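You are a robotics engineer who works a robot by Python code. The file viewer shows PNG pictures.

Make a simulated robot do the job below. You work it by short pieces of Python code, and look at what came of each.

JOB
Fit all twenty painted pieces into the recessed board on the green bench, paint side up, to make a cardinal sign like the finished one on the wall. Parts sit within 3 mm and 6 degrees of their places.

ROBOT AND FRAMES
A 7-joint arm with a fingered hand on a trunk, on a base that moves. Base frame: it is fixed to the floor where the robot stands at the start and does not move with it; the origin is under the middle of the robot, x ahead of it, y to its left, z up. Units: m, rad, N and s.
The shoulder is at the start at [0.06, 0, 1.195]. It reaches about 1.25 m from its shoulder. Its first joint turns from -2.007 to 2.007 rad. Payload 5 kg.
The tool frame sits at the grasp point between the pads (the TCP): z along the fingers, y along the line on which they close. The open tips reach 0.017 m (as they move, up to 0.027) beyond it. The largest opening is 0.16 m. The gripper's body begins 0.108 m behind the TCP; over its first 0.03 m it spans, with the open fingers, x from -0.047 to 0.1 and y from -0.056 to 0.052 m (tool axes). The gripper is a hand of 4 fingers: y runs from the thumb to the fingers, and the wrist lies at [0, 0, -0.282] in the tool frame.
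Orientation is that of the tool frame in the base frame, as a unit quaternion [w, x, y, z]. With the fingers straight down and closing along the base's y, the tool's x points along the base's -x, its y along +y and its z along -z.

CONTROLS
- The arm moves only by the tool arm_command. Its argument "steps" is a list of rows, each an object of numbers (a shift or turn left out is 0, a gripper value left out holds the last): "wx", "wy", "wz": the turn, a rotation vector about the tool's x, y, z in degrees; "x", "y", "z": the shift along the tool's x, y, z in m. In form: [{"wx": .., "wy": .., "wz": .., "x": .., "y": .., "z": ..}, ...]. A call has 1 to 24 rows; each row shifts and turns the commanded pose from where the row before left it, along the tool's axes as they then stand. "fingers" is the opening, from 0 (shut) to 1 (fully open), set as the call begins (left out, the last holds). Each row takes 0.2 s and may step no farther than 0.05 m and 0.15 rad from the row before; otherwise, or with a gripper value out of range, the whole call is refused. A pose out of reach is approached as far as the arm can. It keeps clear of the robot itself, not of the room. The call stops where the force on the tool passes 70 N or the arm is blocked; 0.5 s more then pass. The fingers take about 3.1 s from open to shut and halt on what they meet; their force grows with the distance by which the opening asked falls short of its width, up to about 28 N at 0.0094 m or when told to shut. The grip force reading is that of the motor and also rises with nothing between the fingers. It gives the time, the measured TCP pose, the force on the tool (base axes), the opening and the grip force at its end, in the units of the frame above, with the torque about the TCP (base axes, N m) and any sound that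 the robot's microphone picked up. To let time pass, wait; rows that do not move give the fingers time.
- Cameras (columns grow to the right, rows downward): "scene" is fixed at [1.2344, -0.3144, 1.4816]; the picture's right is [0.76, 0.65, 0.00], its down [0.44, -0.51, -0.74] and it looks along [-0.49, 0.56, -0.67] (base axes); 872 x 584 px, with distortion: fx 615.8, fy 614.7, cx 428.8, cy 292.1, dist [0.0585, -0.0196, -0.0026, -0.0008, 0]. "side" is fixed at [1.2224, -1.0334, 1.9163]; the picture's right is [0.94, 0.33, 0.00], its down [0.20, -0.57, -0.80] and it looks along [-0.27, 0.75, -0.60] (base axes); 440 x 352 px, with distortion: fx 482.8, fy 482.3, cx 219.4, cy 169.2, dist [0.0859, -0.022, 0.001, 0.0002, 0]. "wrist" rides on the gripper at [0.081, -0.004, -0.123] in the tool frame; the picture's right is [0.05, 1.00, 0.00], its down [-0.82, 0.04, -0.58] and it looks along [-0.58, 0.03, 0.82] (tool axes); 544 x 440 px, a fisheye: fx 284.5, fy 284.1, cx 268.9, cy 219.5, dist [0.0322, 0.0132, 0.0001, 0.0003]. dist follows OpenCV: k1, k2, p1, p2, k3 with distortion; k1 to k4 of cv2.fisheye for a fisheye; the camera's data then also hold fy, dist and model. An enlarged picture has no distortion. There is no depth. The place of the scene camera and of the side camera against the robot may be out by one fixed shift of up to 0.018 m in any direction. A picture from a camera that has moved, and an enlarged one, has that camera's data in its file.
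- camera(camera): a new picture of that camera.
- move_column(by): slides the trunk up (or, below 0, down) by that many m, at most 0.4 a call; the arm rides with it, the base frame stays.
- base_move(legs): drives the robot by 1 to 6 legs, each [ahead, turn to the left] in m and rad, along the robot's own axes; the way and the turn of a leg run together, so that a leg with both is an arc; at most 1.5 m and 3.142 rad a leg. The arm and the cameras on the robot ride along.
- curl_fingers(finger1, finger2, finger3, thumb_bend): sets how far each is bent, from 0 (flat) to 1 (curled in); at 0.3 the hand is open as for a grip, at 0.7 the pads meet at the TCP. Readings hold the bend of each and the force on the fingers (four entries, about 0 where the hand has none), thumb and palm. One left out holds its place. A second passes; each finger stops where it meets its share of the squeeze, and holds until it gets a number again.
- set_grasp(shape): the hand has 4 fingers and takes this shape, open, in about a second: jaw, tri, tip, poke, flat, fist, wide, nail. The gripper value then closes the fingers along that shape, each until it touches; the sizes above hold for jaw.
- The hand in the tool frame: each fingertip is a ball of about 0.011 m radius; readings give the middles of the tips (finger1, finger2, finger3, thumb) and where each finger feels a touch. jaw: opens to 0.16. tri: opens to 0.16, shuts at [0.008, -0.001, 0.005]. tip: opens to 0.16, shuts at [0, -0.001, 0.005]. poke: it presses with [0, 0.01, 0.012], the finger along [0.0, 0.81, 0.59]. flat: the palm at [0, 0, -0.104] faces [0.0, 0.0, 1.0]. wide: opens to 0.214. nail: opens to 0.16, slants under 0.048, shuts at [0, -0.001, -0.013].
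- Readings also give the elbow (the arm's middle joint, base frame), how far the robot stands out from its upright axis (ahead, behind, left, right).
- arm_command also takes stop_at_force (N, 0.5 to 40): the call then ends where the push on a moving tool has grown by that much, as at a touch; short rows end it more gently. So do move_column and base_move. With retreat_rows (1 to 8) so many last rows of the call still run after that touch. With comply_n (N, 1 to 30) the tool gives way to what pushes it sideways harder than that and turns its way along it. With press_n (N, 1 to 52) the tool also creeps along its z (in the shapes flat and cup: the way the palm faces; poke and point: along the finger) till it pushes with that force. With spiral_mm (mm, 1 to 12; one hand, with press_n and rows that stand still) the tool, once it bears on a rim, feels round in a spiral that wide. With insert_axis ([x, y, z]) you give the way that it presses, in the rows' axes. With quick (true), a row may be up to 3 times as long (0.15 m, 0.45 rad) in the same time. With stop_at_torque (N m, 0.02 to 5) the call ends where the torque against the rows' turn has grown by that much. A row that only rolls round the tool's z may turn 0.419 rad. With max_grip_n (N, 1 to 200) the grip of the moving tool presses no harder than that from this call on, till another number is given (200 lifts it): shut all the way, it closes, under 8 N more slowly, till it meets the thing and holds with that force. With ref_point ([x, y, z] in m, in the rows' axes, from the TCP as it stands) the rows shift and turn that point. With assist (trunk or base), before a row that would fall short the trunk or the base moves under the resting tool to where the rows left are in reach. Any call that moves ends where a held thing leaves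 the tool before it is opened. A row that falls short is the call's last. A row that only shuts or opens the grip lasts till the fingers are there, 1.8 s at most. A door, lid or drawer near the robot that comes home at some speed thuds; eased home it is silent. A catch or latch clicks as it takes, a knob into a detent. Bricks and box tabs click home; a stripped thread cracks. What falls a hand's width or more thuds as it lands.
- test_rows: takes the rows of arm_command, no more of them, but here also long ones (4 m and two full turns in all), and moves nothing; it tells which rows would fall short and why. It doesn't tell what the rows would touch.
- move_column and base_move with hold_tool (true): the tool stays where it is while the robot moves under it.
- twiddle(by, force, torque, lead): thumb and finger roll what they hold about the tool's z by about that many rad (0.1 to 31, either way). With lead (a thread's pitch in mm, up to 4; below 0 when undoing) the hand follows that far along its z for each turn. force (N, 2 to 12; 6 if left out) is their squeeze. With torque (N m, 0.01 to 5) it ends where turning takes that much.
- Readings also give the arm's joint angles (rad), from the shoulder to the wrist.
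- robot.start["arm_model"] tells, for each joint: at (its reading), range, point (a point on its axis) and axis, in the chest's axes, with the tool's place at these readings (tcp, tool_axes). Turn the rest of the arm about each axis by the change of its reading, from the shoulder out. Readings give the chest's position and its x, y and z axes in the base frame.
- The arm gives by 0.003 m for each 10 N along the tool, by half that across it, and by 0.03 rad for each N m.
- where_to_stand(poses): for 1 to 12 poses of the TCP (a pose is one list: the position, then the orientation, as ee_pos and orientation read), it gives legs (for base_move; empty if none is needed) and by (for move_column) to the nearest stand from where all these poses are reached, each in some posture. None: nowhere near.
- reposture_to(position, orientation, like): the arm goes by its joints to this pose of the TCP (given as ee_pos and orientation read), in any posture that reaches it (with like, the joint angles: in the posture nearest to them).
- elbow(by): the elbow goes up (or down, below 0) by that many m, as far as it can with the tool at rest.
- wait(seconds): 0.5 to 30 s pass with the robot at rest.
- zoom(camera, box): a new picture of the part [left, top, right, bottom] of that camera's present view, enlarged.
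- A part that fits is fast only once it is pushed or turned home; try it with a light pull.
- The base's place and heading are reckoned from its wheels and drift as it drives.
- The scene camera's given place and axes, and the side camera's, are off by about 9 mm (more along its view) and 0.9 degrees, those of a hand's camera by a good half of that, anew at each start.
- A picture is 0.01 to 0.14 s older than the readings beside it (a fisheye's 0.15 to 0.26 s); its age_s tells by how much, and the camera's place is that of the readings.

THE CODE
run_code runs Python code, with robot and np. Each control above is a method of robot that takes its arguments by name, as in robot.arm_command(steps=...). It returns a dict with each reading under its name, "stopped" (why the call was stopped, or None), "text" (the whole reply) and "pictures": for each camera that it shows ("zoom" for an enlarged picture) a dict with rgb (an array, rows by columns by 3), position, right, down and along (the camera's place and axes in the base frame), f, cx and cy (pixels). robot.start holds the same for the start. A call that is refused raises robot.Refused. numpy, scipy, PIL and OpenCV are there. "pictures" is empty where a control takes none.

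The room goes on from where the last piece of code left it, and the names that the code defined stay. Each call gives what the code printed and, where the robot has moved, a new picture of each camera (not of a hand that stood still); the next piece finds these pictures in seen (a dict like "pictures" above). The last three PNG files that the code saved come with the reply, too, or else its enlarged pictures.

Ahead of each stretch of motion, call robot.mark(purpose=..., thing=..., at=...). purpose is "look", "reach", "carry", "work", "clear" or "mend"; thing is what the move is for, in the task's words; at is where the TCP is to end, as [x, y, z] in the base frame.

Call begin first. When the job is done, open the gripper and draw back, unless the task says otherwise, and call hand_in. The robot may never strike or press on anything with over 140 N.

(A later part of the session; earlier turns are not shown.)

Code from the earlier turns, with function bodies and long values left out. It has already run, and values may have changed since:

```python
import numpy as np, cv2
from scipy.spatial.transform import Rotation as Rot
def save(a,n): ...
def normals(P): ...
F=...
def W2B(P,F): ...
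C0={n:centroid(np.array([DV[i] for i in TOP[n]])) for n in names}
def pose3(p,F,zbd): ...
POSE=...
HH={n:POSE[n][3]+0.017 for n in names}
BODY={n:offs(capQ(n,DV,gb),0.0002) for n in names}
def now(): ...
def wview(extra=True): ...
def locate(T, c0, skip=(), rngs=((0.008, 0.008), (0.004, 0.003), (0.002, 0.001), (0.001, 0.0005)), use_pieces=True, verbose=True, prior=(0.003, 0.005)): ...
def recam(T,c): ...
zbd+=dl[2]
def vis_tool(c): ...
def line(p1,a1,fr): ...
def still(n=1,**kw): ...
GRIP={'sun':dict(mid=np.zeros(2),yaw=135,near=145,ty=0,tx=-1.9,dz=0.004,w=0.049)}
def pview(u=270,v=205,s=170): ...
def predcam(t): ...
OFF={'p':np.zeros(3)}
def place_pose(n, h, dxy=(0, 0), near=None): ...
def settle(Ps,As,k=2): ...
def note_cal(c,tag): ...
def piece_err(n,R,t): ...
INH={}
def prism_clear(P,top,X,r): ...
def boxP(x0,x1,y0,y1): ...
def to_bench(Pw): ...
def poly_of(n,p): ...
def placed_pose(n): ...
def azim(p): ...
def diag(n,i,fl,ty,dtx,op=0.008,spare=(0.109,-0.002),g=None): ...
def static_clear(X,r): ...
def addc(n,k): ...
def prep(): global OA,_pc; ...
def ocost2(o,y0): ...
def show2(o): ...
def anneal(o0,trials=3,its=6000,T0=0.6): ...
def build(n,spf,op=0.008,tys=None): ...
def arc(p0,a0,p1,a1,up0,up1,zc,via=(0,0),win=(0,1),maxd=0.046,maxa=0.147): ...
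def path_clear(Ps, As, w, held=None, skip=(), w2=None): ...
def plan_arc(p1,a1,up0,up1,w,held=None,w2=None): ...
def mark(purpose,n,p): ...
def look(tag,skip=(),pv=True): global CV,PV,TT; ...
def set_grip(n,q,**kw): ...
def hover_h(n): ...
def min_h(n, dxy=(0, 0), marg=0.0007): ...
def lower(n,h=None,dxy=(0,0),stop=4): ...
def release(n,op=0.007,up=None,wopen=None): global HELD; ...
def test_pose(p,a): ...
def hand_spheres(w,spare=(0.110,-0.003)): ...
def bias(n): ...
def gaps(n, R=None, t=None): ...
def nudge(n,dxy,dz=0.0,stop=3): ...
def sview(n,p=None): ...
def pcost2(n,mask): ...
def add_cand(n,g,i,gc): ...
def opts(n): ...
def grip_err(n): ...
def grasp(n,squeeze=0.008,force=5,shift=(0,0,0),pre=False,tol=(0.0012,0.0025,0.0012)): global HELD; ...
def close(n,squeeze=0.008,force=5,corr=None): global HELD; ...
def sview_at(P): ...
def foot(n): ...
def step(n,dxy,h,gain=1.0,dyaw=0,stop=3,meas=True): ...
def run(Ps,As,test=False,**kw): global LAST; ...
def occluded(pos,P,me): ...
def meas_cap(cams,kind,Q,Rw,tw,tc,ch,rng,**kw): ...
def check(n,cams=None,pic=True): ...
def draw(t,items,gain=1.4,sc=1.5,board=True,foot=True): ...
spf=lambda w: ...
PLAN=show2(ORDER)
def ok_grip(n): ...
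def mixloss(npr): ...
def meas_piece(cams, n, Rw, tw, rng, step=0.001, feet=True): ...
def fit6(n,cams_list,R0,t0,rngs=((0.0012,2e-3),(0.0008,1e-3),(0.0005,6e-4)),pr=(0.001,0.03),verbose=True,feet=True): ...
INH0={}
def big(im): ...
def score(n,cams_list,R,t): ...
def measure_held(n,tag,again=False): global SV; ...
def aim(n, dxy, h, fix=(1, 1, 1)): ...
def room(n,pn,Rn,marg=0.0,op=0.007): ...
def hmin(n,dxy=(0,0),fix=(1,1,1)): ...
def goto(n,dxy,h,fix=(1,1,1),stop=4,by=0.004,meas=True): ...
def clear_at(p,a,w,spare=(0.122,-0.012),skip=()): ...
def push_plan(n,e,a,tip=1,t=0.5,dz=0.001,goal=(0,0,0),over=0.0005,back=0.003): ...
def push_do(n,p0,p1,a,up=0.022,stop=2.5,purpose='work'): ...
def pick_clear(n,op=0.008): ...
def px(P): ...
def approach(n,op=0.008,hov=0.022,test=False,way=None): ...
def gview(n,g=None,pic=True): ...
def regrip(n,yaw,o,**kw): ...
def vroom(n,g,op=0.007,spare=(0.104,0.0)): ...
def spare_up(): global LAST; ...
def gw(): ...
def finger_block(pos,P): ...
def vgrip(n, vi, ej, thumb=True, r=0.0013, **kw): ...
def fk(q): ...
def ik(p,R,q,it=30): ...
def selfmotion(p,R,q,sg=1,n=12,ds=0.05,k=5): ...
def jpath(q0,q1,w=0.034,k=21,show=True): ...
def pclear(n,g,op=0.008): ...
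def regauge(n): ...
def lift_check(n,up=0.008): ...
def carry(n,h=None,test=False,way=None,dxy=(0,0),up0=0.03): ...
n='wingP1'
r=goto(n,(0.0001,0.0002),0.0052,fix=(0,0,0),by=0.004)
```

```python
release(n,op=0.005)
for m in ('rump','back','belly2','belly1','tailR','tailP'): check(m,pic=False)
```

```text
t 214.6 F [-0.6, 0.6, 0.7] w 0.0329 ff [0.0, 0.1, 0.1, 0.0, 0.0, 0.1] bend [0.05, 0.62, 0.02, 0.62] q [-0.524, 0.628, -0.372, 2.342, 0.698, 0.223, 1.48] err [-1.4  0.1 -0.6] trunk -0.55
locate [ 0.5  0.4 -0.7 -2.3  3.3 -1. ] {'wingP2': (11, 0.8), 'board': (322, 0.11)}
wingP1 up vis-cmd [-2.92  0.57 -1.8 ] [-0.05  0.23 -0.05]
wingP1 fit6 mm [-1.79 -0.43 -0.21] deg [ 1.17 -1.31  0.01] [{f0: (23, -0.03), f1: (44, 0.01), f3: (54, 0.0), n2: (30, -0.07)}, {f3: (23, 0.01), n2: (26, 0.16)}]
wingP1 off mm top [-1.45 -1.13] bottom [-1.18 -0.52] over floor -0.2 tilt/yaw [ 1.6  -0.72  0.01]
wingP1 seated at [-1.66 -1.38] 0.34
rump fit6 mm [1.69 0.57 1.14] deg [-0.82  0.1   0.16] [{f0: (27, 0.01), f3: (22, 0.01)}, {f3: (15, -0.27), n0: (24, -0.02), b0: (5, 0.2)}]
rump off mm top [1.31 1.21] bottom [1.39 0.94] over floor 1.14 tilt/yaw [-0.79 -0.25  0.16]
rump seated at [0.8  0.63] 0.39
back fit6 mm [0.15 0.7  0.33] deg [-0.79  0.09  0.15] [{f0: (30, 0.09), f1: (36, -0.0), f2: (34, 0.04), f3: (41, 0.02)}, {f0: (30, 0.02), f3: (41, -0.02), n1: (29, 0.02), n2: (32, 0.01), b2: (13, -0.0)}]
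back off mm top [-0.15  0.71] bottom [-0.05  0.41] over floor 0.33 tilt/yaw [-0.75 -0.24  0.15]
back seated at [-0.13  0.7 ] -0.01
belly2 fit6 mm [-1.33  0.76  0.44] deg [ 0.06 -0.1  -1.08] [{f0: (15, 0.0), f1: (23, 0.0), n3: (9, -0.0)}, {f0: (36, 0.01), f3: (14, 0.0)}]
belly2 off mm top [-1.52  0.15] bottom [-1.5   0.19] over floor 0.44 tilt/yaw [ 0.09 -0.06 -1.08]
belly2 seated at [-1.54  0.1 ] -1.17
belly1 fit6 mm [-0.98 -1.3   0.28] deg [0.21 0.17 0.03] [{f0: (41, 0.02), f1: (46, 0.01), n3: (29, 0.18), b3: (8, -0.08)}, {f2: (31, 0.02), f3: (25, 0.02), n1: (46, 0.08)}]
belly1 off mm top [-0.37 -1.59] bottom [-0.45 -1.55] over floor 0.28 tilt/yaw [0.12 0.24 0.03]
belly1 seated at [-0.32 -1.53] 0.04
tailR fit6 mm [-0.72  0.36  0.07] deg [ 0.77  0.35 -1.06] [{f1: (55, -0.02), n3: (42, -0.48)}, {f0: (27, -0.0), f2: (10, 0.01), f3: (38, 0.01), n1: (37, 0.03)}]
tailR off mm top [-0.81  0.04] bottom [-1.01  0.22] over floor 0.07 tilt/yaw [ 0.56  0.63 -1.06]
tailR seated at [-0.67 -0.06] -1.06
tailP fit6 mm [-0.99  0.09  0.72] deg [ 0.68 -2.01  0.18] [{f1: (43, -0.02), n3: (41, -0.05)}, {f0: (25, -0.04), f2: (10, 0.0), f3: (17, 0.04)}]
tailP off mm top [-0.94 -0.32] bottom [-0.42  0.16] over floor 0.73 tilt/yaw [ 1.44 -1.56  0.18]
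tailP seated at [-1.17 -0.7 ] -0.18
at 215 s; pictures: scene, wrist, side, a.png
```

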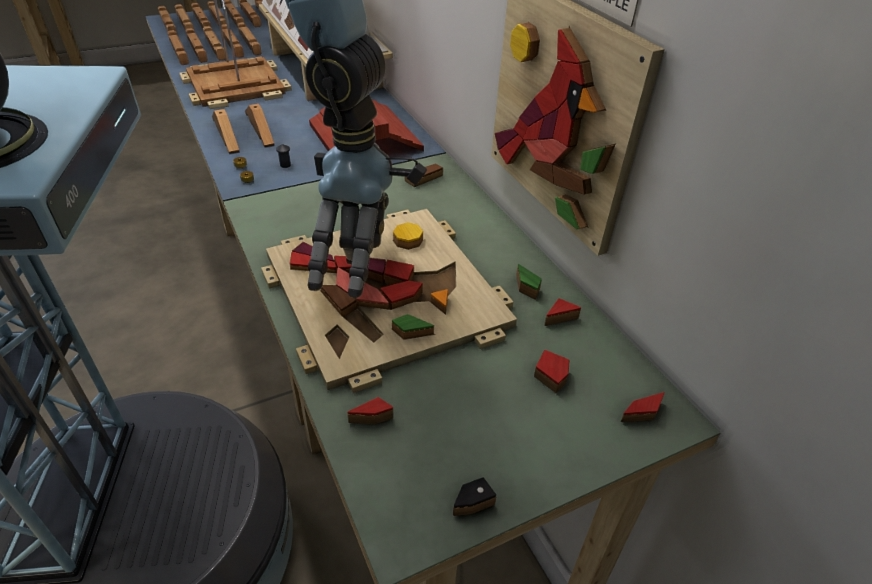

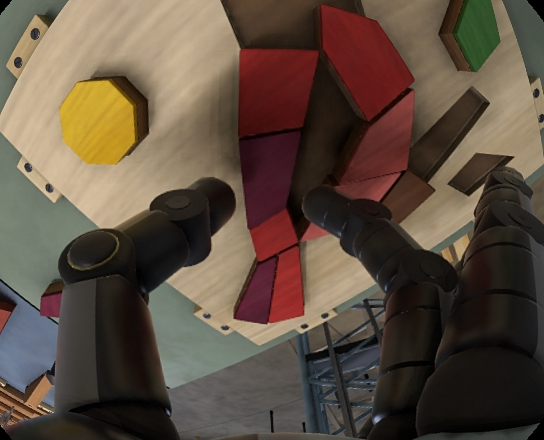

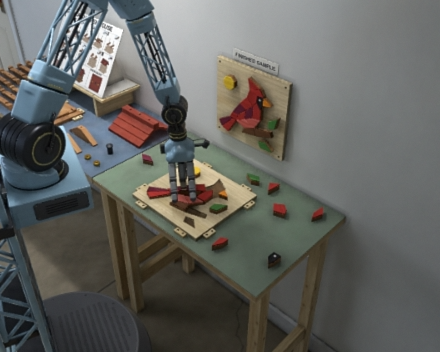

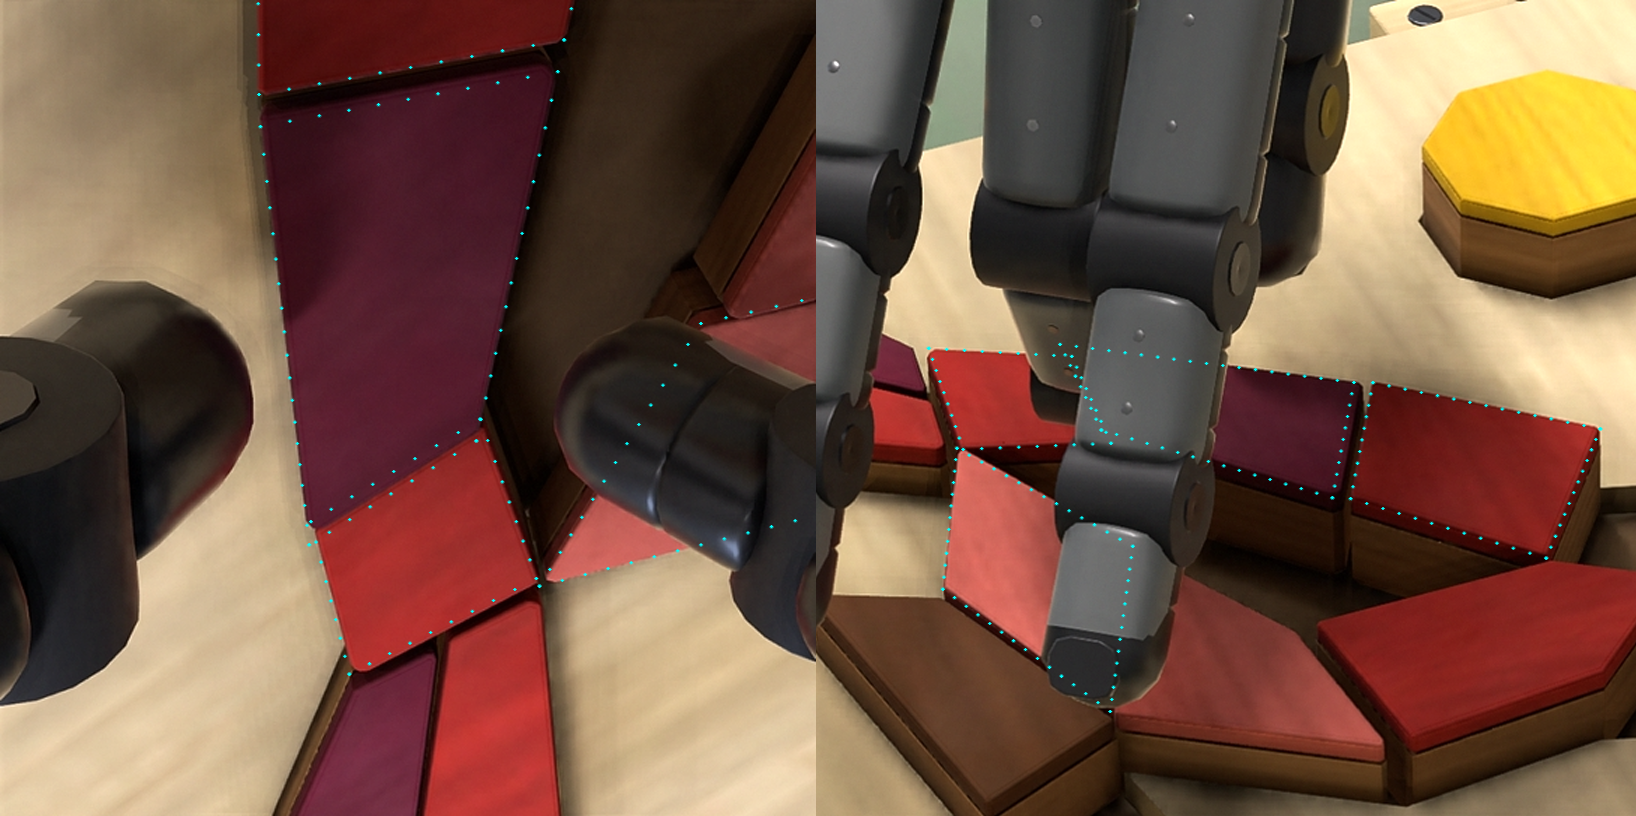

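```python
POSE['wingP1'][:3]=np.r_[C0['wingP1']+[-0.0011,-0.0007],0.002]; POSE['tailP'][:3]=np.r_[C0['tailP']+[-0.0003,0.0002],0.0]
n='branchR'; set_grip(n,PLAN[n]); print((BODY[n]*1000).round(1).tolist(),np.degrees(np.arctan2(*normals(BODY[n]).T[::-1])).round(1),np.degrees(POSE[n][2]),POSE[n])
print({k:PLAN[n][k] for k in ('yaw','ty','tx','dz','ypick','yplace','w','mid')}); gview(n)
for ty in (-6,-9,-12,-15):
    g=dict(GRIP[n],ty=ty); pclear(n,g); vroom(n,g,spare=(0.1,0.002))
```

```text
[[-27.8, -23.2], [43.0, 0.4], [33.4, 19.6], [-39.6, 5.9]] [ -71.6   26.5  100.6 -157.8] 84.68365561779778 [-0.28196727  0.20183665  1.47800861  0.00341184]
{'yaw': np.float64(284.0), 'ty': -12, 'tx': np.float64(-2.7599665425874846), 'dz': np.float64(0.0016), 'ypick': np.float64(8.683655617797797), 'yplace': np.float64(-76.00000000000003), 'w': np.float64(0.026323020935058603), 'mid': array([0.00099376, 0.00014781])}
do -3.0 {'fa': 4.9, 'm1': 29.8, 'm2': 34.4, 'com': 2.7, 'w': 26.7, 'j1': 0.0, 'j2': 2.0}
do -1.5 {'fa': 4.9, 'm1': 31.3, 'm2': 35.9, 'com': 1.2, 'w': 26.5, 'j1': 0.0, 'j2': 2.0}
do 0 {'fa': 4.9, 'm1': 32.8, 'm2': 36.9, 'com': 0.3, 'w': 26.3, 'j1': 0.0, 'j2': 2.0}
do 1.5 {'fa': 4.9, 'm1': 34.3, 'm2': 35.4, 'com': 1.8, 'w': 26.1, 'j1': 0.0, 'j2': 2.0}
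do 3.0 {'fa': 4.9, 'm1': 35.8, 'm2': 33.9, 'com': 3.3, 'w': 25.9, 'j1': 0.0, 'j2': 2.0}
tool x (shift +x) points along [0.97 0.24]  do+ along [0.97 0.24]
pick 9 wall 3.7 {'static': 2.9} place {'board': (3.9, [-6, -33, 17])}
pick 9 wall 11.5 {'static': 2.7} place {'board': (4.1, [-6, -33, 17]), 'belly1': (-0.3, [0, -33, -4])}
pick 9 wall 19.5 {'static': 2.5} place {'board': (4.3, [-6, -33, 17]), 'belly1': (0.5, [0, -33, -4])}
pick 9 wall 27.7 {'static': 2.3} place {'board': (4.5, [-6, -33, 17]), 'belly1': (1.2, [0, -33, -4])}
at 215 s; pictures: g.png
```

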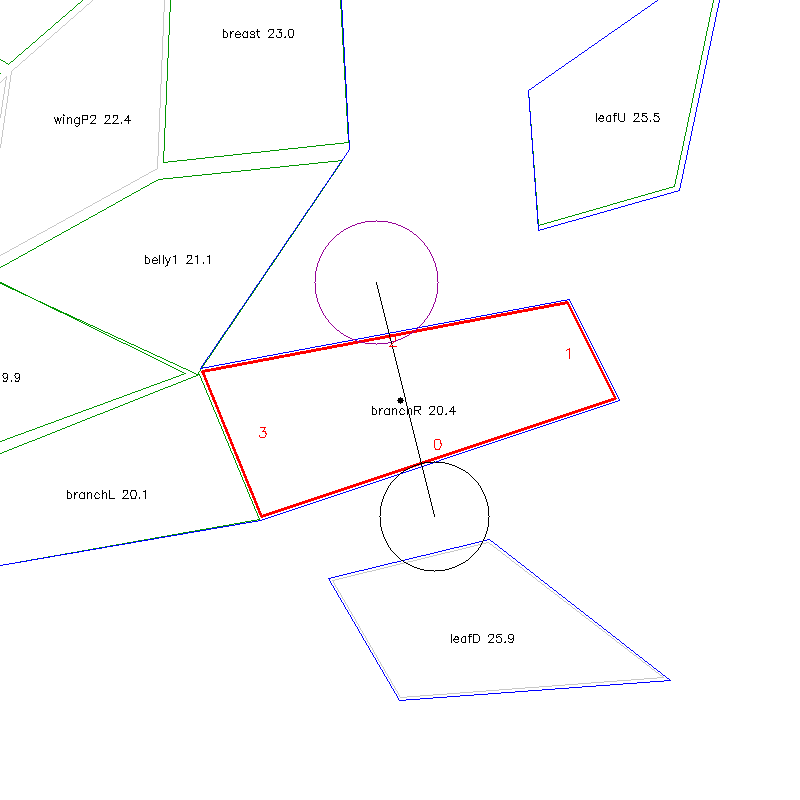

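```python
GRIP[n]=regrip(n,284.5,0.001,ty=-10.5,dz=0.0018,tx=-2.3); pclear(n,GRIP[n]); vroom(n,GRIP[n],spare=(0.1,0.002))
OFF['p']=np.array([-0.002,0.0003,-0.0018])
if approach(n,test=True): approach(n)
```

```text
yaw 284.5 o 1.0 {'fa': 4.0, 'm1': 33.0, 'm2': 37.1, 'com': 0.3, 'w': 26.3} pick 9 wall 15.5 {'static': 2.6} place {'board': (4.2, [-6, -33, 17]), 'belly1': (0.4, [0, -33, -4])}
path rows 12 clear low 17.1 wall 15.5 ((0, 0), 0)
12 every row is in reach

path rows 12 clear low 17.1 wall 15.5 ((0, 0), 0)
t 217.6 F [0.6, -0.6, 0.5] w 0.0332 ff [0.1, 0.0, 0.0, 0.1, 0.0, 0.0] bend [0.01, 0.62, 0.02, 0.62] q [-0.803, 0.815, -0.265, 1.88, 0.438, 0.311, 1.274] err [-1.1  0.1 -1.4] trunk -0.55
locate [-0.1  0.  -0.   0.1  0.  -0.1] {'board': (2, 0.07)}
branchR hover vis-cmd [-2.06  0.34 -1.85] [-0.01 -0.01  0.  ]
branchR moved mm [-0.15 -0.31  1.95] deg -0.2 edges [[44, 0, 38, 17]] res 0.19
at 218 s; pictures: scene, wrist, side, a.png
```

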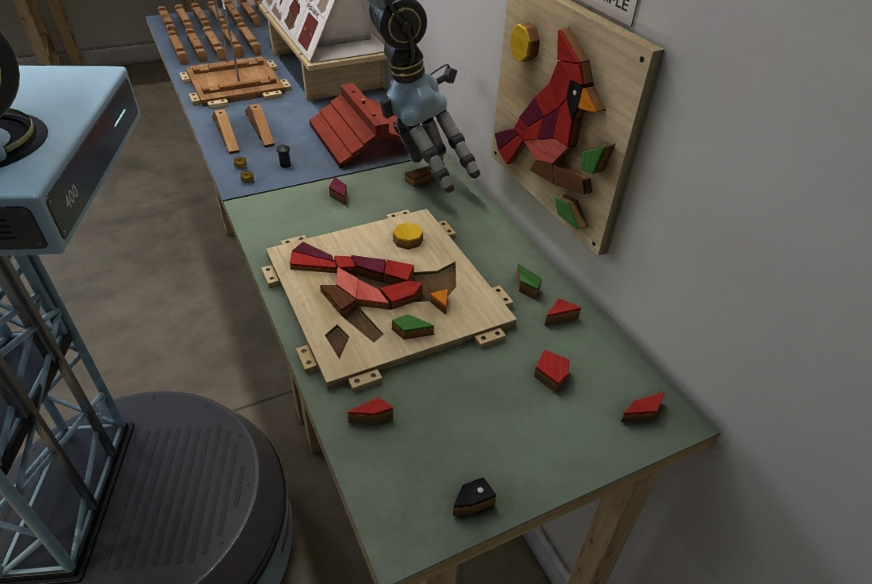

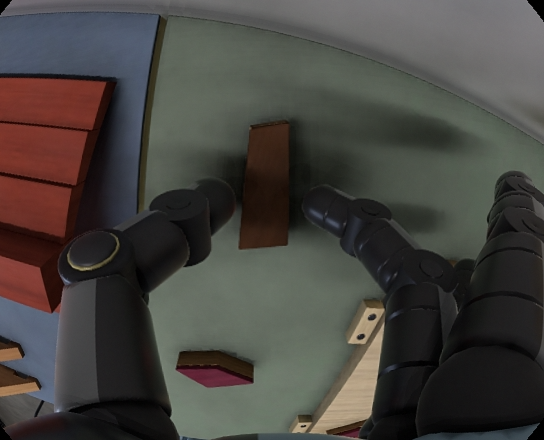

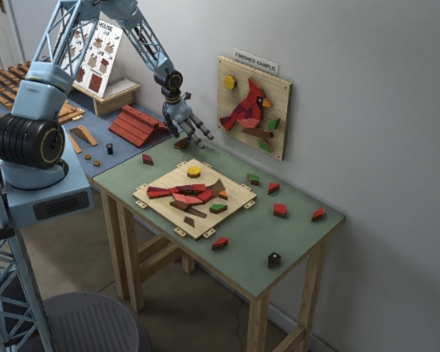

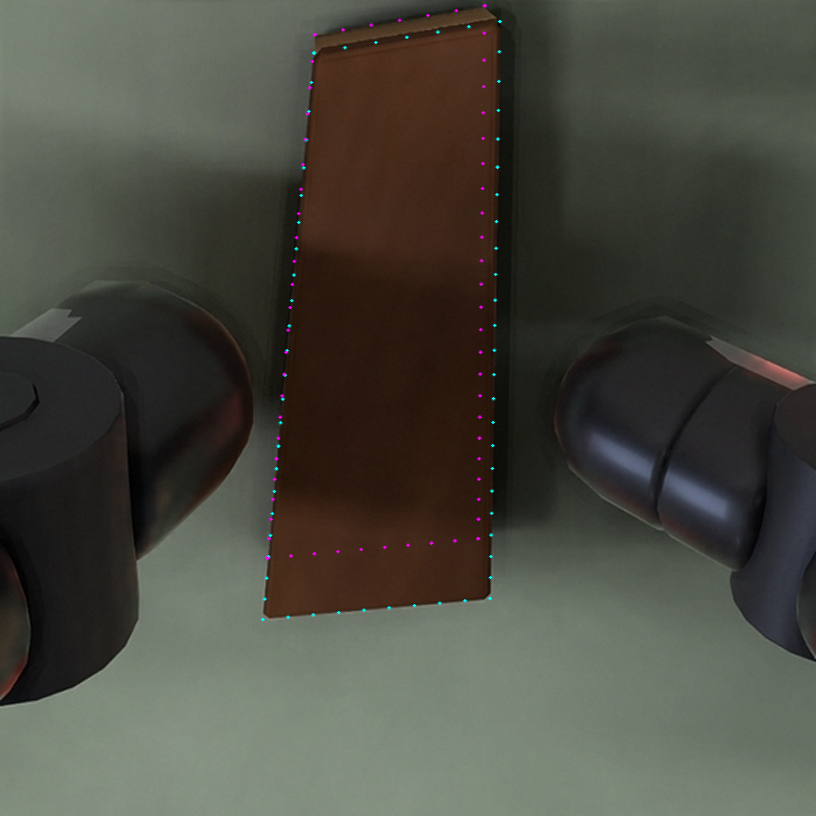

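```python
T2=[robot.zoom(camera='wrist',box=[x0,285,x0+180,435])['pictures']['zoom'] for x0 in (110,250)]
POSE[n][3]=HH[n]-0.017
CV,_=locate(TT+T2+[PV],predcam(TT[0]),skip=(n,)); note_cal(CV,'branchR hover2')
cams=[recam([PV]+TT,CV),[sview_at(pose3(POSE[n],F,zbd)[1])]]
Rp,tp=fit6(n,cams[:1],*pose3(POSE[n],F,zbd),rngs=((0.002,3e-3),(0.0012,2e-3),(0.0008,1e-3),(0.0005,6e-4)),pr=(0.002,0.002,0.002,0.003,0.003,0.05)); print(W2B(tp,F)-POSE[n][:2],tp[2]-zbd-POSE[n][3])
save(draw(recam([PV],CV)[0],[(n,Rp,tp)],sc=1.5,gain=2),'a.png')
```

```text
locate [-0.7 -1.4 -1.3  0.3 -1.8  5.3] {'wingP2': (48, 0.18), 'board': (81, 0.05)}
branchR hover2 vis-cmd [-2.24 -1.03 -3.13] [ 0.3  -0.04 -0.1 ]
branchR fit6 mm [-0.04 -0.97  1.36] deg [-0.   -0.02  0.31] [{f0: (69, 0.0), f2: (67, 0.0), f3: (25, 0.0)}]
[ 0.00035715 -0.00090019] 0.0013610980019013452
at 218 s; pictures: a.png
```

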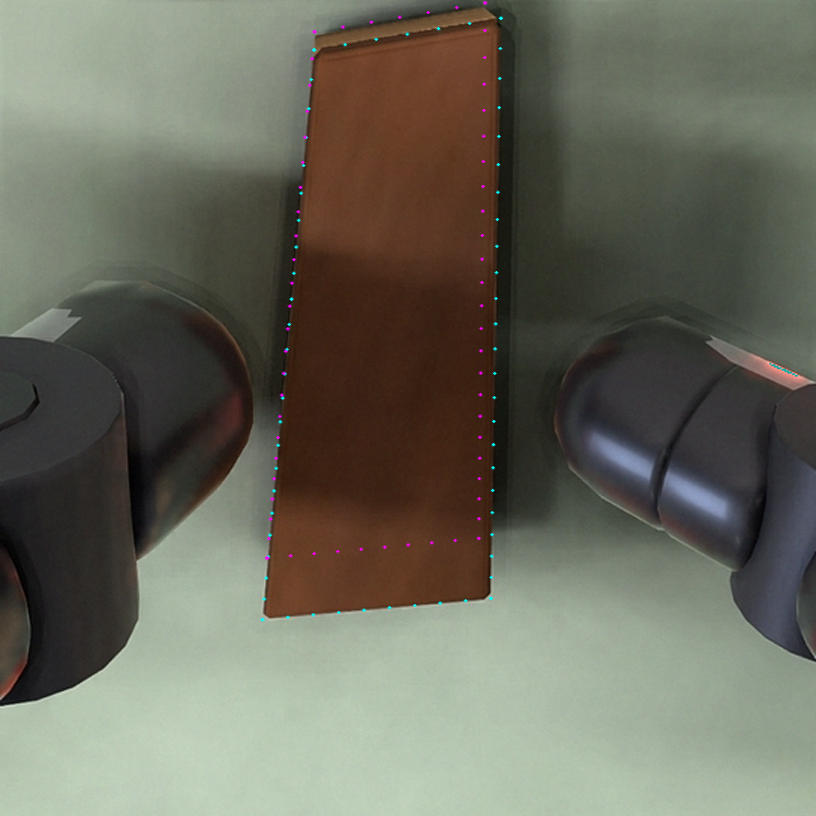

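```python
s=open('lib.py').read(); i=s.rindex('def fit_planar'); c1=s[i:s.index('def pick_pose')]
c1=c1.replace('def fit_planar(','def fit_flat(').replace("loss='cauchy'","loss=mixloss(4)").replace('np.array([0.002,0.002,0.05,','np.array([0.004,0.004,0.1,')
code=c1+'''
def look(tag,skip=(),pv=True):
    global TT,PV,CV
    TT=wview(); PV=pview() if pv else None
    T2=[robot.zoom(camera='wrist',box=[x0,285,x0+180,435])['pictures']['zoom'] for x0 in (110,250)] if LOW[0] else []
    CV,_=locate(TT+T2+([PV] if pv else []),predcam(TT[0]),skip=skip); note_cal(CV,tag); return CV
LOW=[False]
'''
exec(code); open('lib.py','a').write('\n'+code)
POSE[n]=fit_flat(n,[recam([PV]+TT,CV)]); LOW[0]=True
save(draw(recam([PV],CV)[0],[(n,*pose3(POSE[n],F,zbd))],sc=1.5,gain=2),'h.png')
grasp(n); print(ok_grip(n))
```

```text
branchR moved mm [ 0.56 -1.67  0.01] deg 0.15 edges [[41, 0, 37, 17]] res 0.26
step mm [ -0.2  -0.6 -20.7]
t 219.1 F [1.3, -0.4, -0.1] w 0.0332 ff [0.0, 0.1, 0.0, 0.0, 0.1, 0.0] bend [0.01, 0.62, 0.02, 0.62] q [-0.791, 0.846, -0.25, 1.874, 0.45, 0.283, 1.274] err [0.1 0.6 0. ] trunk -0.55
t 220.3 F [0.5, -1.4, 0.5] w 0.0231 ff [0.1, 4.5, 0.0, 0.0, 4.5, 0.1] bend [0.13, 0.65, 0.15, 0.64] q [-0.791, 0.846, -0.25, 1.873, 0.45, 0.283, 1.272] err [-0.   0.9 -0.4] trunk -0.55
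bend [0.13, 0.65, 0.15, 0.64] [[0.0295, 0.1121, -0.004], [0.0002, 0.0206, 0.0064], [-0.0307, 0.1102, -0.0041], [-0.0001, -0.024, 0.0044]] [None, [-0.0003, 0.0123, 0.0058], None, [-0.0011, -0.0137, 0.0033]]
locate [ 1.5  0.4  0.6 -2.7 -1.2 -2.6] {'wingP2': (45, 0.08), 'board': (37, 0.05)}
branchR grip vis-cmd [-0.76 -0.95 -2.41] [-0.14  0.13 -0.11]
branchR moved mm [ 1.52 -0.02  0.01] deg -0.27 edges [[35, 0, 32, 17]] res 0.29
branchR fit6 mm [-0.07  0.16  0.17] deg [-0.08 -0.04  0.28] [{f0: (55, 0.08), f2: (53, 0.0), f3: (25, 0.0), b1: (16, 0.0)}]
balls in piece frame mm [[7.1, -20.1, -1.7], [-4.4, 23.0, -1.5]]
grip error mm (x side, y along pinch, z down) [ 0.71 -0.09 -0.71] deg [-0.18  0.17 -0.01]
True
at 220 s; pictures: scene, wrist, side, h.png, a.png
```

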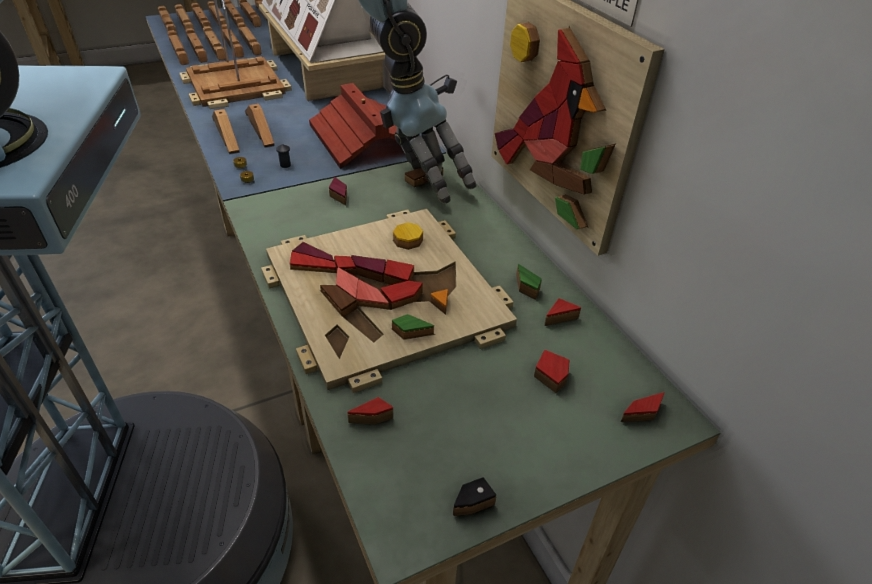

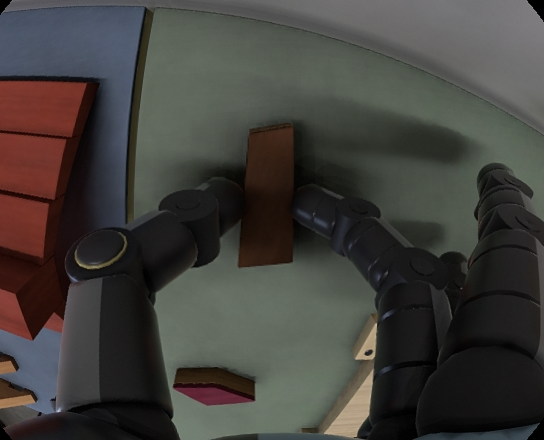

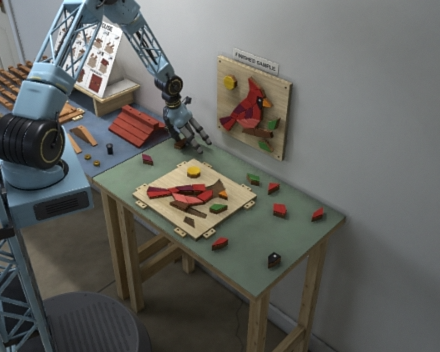

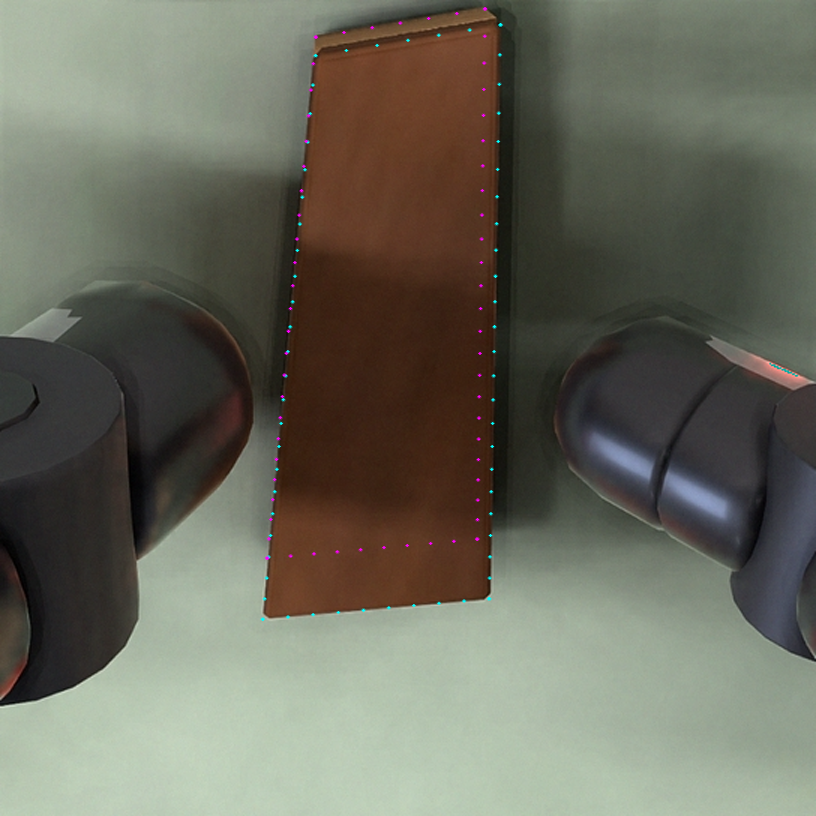

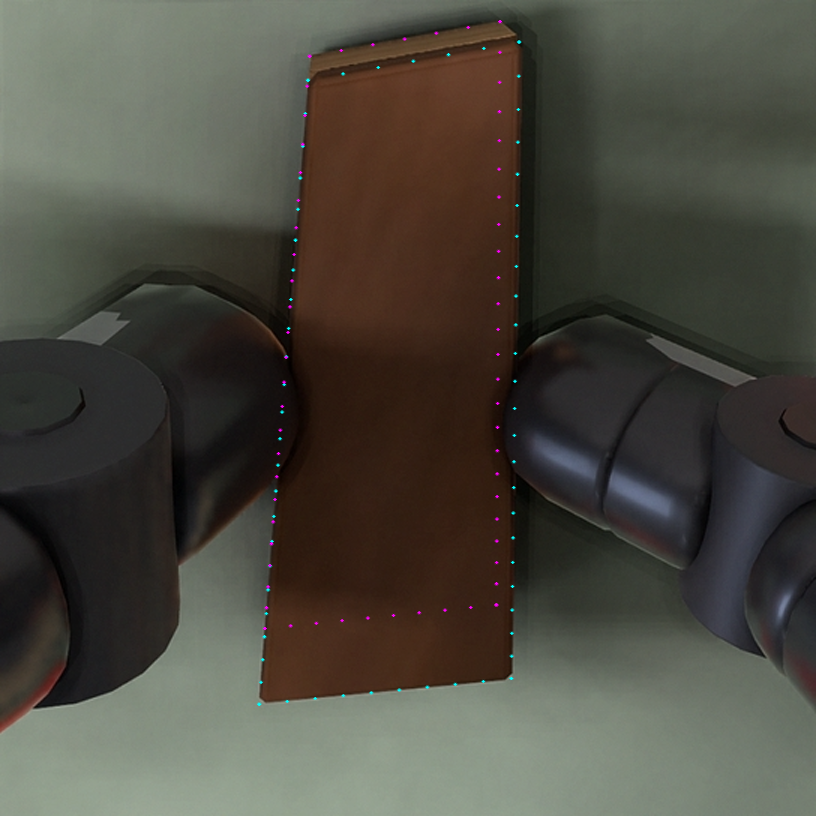

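```python
s=open('lib.py').read(); i=s.rindex('def arc('); c1=s[i:s.index('def plan_arc',i)]
c1=c1.replace('0.010+0.7*S','(0.002 if up0>0 and HELD else 0.010)+0.8*S'); exec(c1); open('lib.py','a').write('\n'+c1)
LOW[0]=False; OFF['p']=np.array([-0.002,-0.0003,-0.0013]); print(hover_h(n))
if carry(n,test=True): carry(n); hmin(n); print(bias(n))
```

```text
0.027109981390473742
path rows 17 clear low 14.3 wall 16.4 ((0, 0), 0)
17 every row is in reach

path rows 17 clear low 14.3 wall 16.4 ((0, 0), 0)
t 224.3 F [0.6, 0.7, 0.0] w 0.0227 ff [0.0, 4.4, 0.0, 0.0, 4.4, 0.0] bend [0.22, 0.65, 0.23, 0.64] q [-0.405, 0.651, -0.476, 2.396, 0.901, 0.136, 1.669] err [-1.8 -0.5  0.4] trunk -0.55
locate [-0.2  0.8 -1.1 -2.9  4.5  1.1] {'head': (39, 0.2), 'board': (281, 0.11)}
branchR over vis-cmd [-2.73  0.06 -2.2 ] [ 0.07  0.22 -0.21]
starts [(99, 4), (91, 0), (88, -4), (63, 99)]
branchR fit6 mm [0.25 0.03 0.43] deg [-0.22  0.96 -0.15] [{f0: (54, 0.01), f2: (51, 0.17), f3: (23, -0.33), b1: (16, -0.02)}, {f2: (31, -0.05), f3: (22, 0.14), b0: (3, 0.06)}]
branchR off mm top [-1.09 -0.14] bottom [ 0.31 -0.49] over floor 28.02 tilt/yaw [-1.   -3.94  0.3 ]
in-hand drift mm [ 0.02  0.16 -1.78] deg [-1.67  3.8  -0.39]
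gaps {'wall': -0.13, 'branchL': 0.77, 'belly2': 3.95, 'belly1': 1.6}
hand touches at foot height {'board': (4.7, [-6, 22, 18])}
[-0.  0.]
at 224 s; pictures: scene, wrist, side, a.png
```

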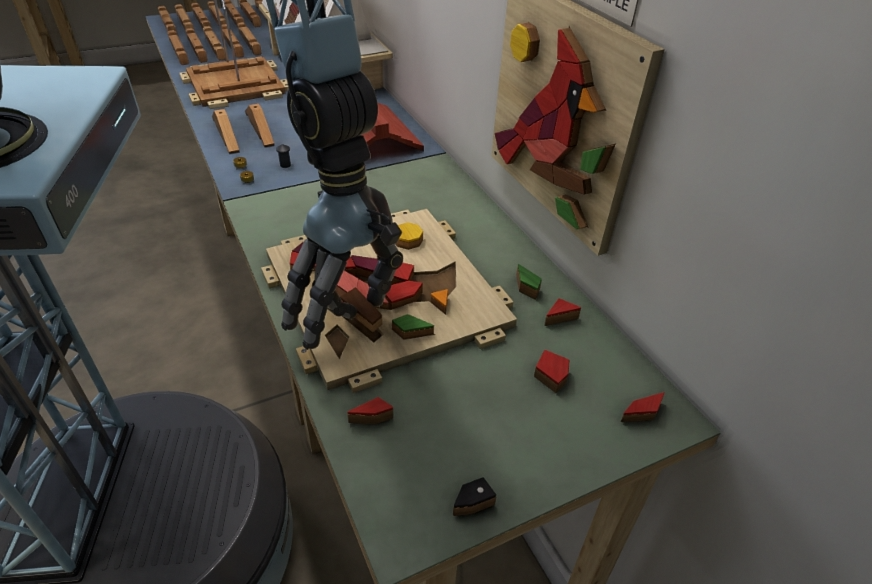

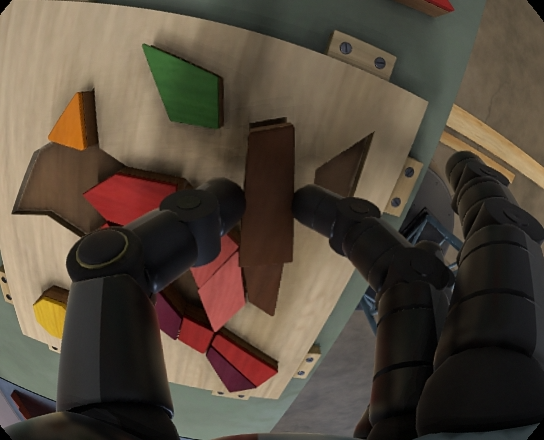

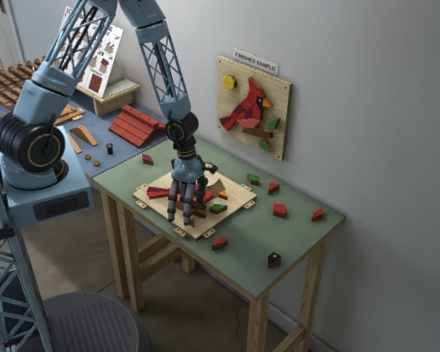

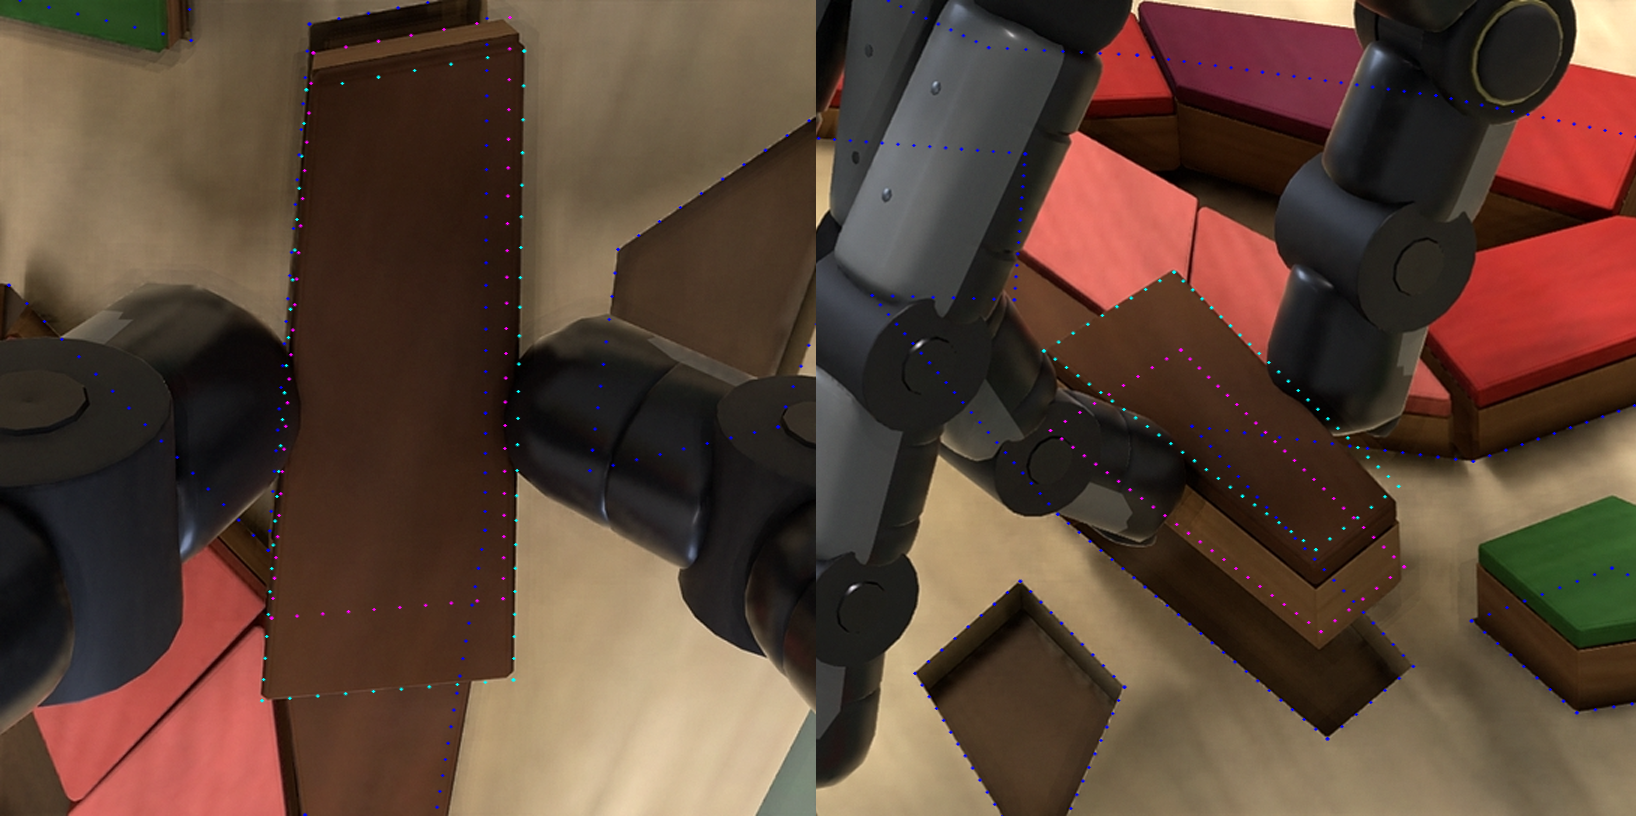

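```python
code='''
def refit(n,R0=None,t0=None,rngs=((0.0012,2e-3),(0.0008,1e-3),(0.0005,6e-4)),pr=(0.0007,0.015),gain=1.8):
    pv,Rv=vis_tool(CV)
    if R0 is None: R0,t0=Rv@INH0[n][0],pv+Rv@INH0[n][1]
    Rp,tp=fit6(n,[recam([PV]+TT,CV),[SV]],R0,t0,rngs=rngs,pr=pr); piece_err(n,Rp,tp); INH[n]=(Rv.T@Rp,Rv.T@(tp-pv))
    print('in-hand drift mm',((INH[n][1]-INH0[n][1])*1000).round(2),'deg',np.degrees(Rot.from_matrix(INH[n][0]@INH0[n][0].T).as_rotvec()).round(2))
    it=[(n,Rp,tp)]; a=draw(recam([PV],CV)[0],it,sc=1.5,gain=gain); b=draw(SV,it,sc=1.4,gain=gain)[:816,200:1020]; save(np.hstack([a[:len(b)],b]),'a.png'); gaps(n)
'''
exec(code); open('lib.py','a').write(code); refit(n)
```

```text
branchR fit6 mm [ 0.37 -0.34  0.18] deg [-1.42 -0.01 -0.17] [{f0: (54, 0.02), f2: (53, 0.27), f3: (24, -0.16), b1: (16, -0.03)}, {f2: (51, -0.0), f3: (22, 0.16), n0: (23, -0.03), b0: (38, 0.03), b1: (14, 0.03)}]
branchR off mm top [-0.35 -0.14] bottom [-0.2  -0.69] over floor 26.39 tilt/yaw [-1.55 -0.43 -0.11]
in-hand drift mm [ 0.45  0.27 -0.09] deg [-1.41  0.25 -0.07]
gaps {'wall': -0.05, 'branchL': 0.24, 'belly2': 3.48, 'belly1': 1.16}
at 224 s; pictures: a.png
```

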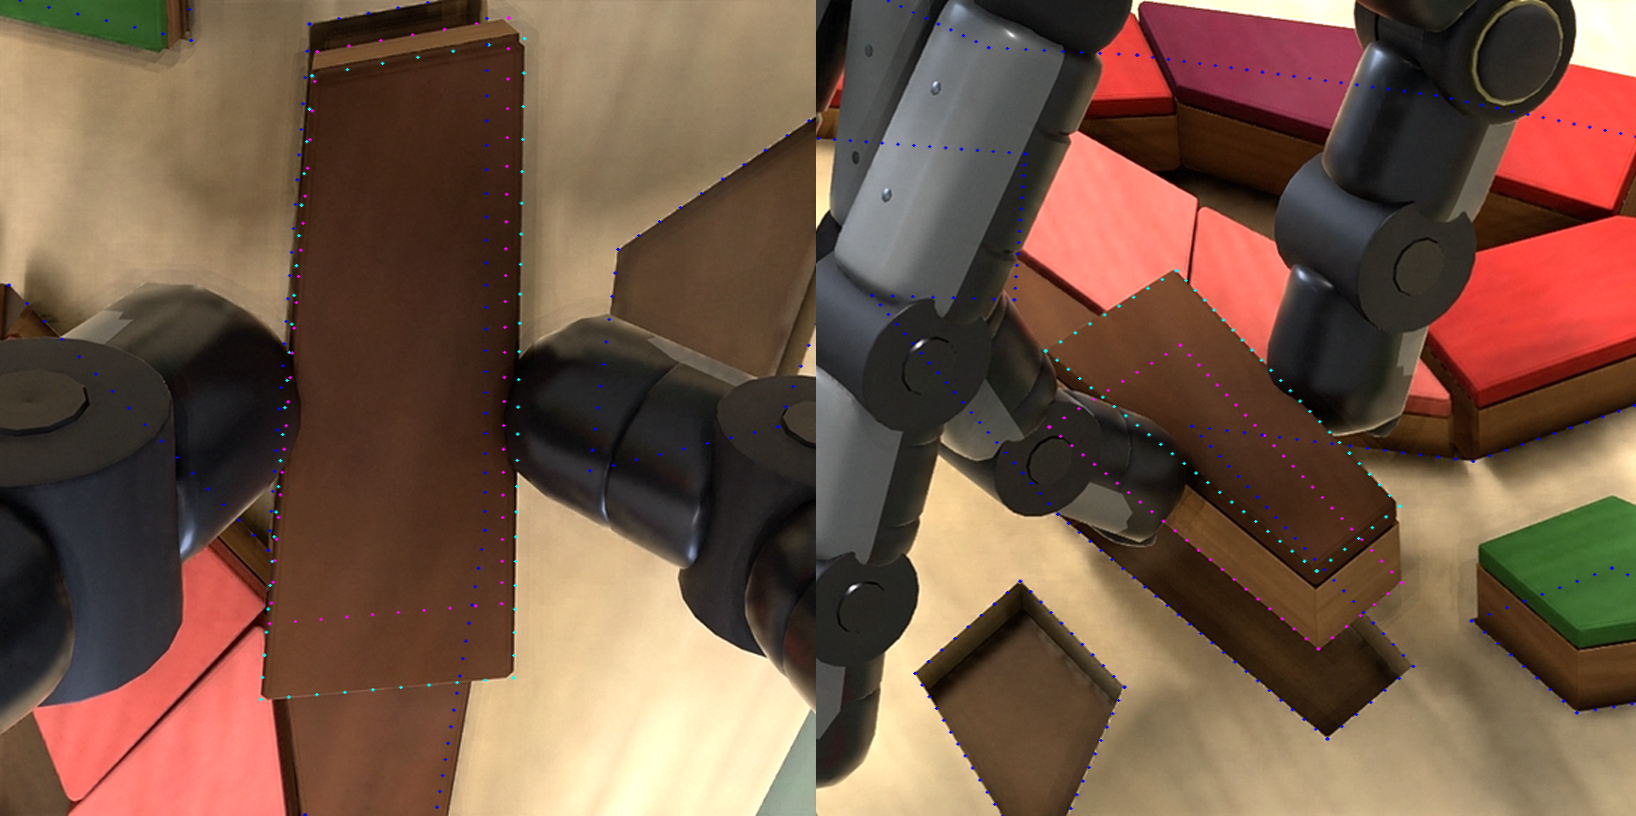

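```python
hmin(n,(0,0),(0,0,0)); r=goto(n,(0.0001,-0.0002),0.0048,fix=(0,0,0),by=0.005,meas=False)
look(n+' down'); INH0[n]=INH[n]; SV=sview_at(pose3(placed_pose(n),F,zbd)[1]); refit(n); print(r['finger forces'])
```

```text
hand touches at foot height {'board': (3.8, [-6, -31, 17])}
step mm [  0.47   0.33 -21.59] deg [0. 0. 0.]
t 226.3 F [-0.8, -0.4, 0.1] w 0.0227 ff [0.0, 4.4, 0.0, 0.0, 4.4, 0.1] bend [0.22, 0.65, 0.23, 0.64] q [-0.318, 0.681, -0.375, 2.386, 0.929, 0.072, 1.639] err [-1.5 -1.4  0.5] trunk -0.55
mean F [0.31, 0.4, -0.57] touch [None, [-0.0009, 0.0127, 0.0059], None, [-0.0011, -0.0144, 0.0041]]
locate [ 0.2  0.6  0.2 -3.5  3.2  1.9] {'head': (27, 0.18), 'board': (214, 0.11)}
branchR down vis-cmd [-2.99  0.12 -1.86] [ 0.11  0.15 -0.23]
branchR fit6 mm [-0.18  0.   -0.15] deg [-0.04  0.11  0.02] [{f0: (55, 0.02), f2: (53, 0.14), f3: (25, 0.03)}, {f2: (49, -0.04), f3: (11, -0.03), n0: (13, 0.03)}]
branchR off mm top [-0.47  0.22] bottom [-0.32 -0.36] over floor 4.99 tilt/yaw [-1.63 -0.43 -0.05]
in-hand drift mm [-0.21  0.02  0.12] deg [-0.05 -0.1  -0.03]
gaps {'wall': 0.36, 'branchL': 0.27, 'belly2': 3.3, 'belly1': 0.88}
[0.0, 4.4, 0.0, 0.0, 4.4, 0.1]
at 226 s; pictures: scene, wrist, side, a.png
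```

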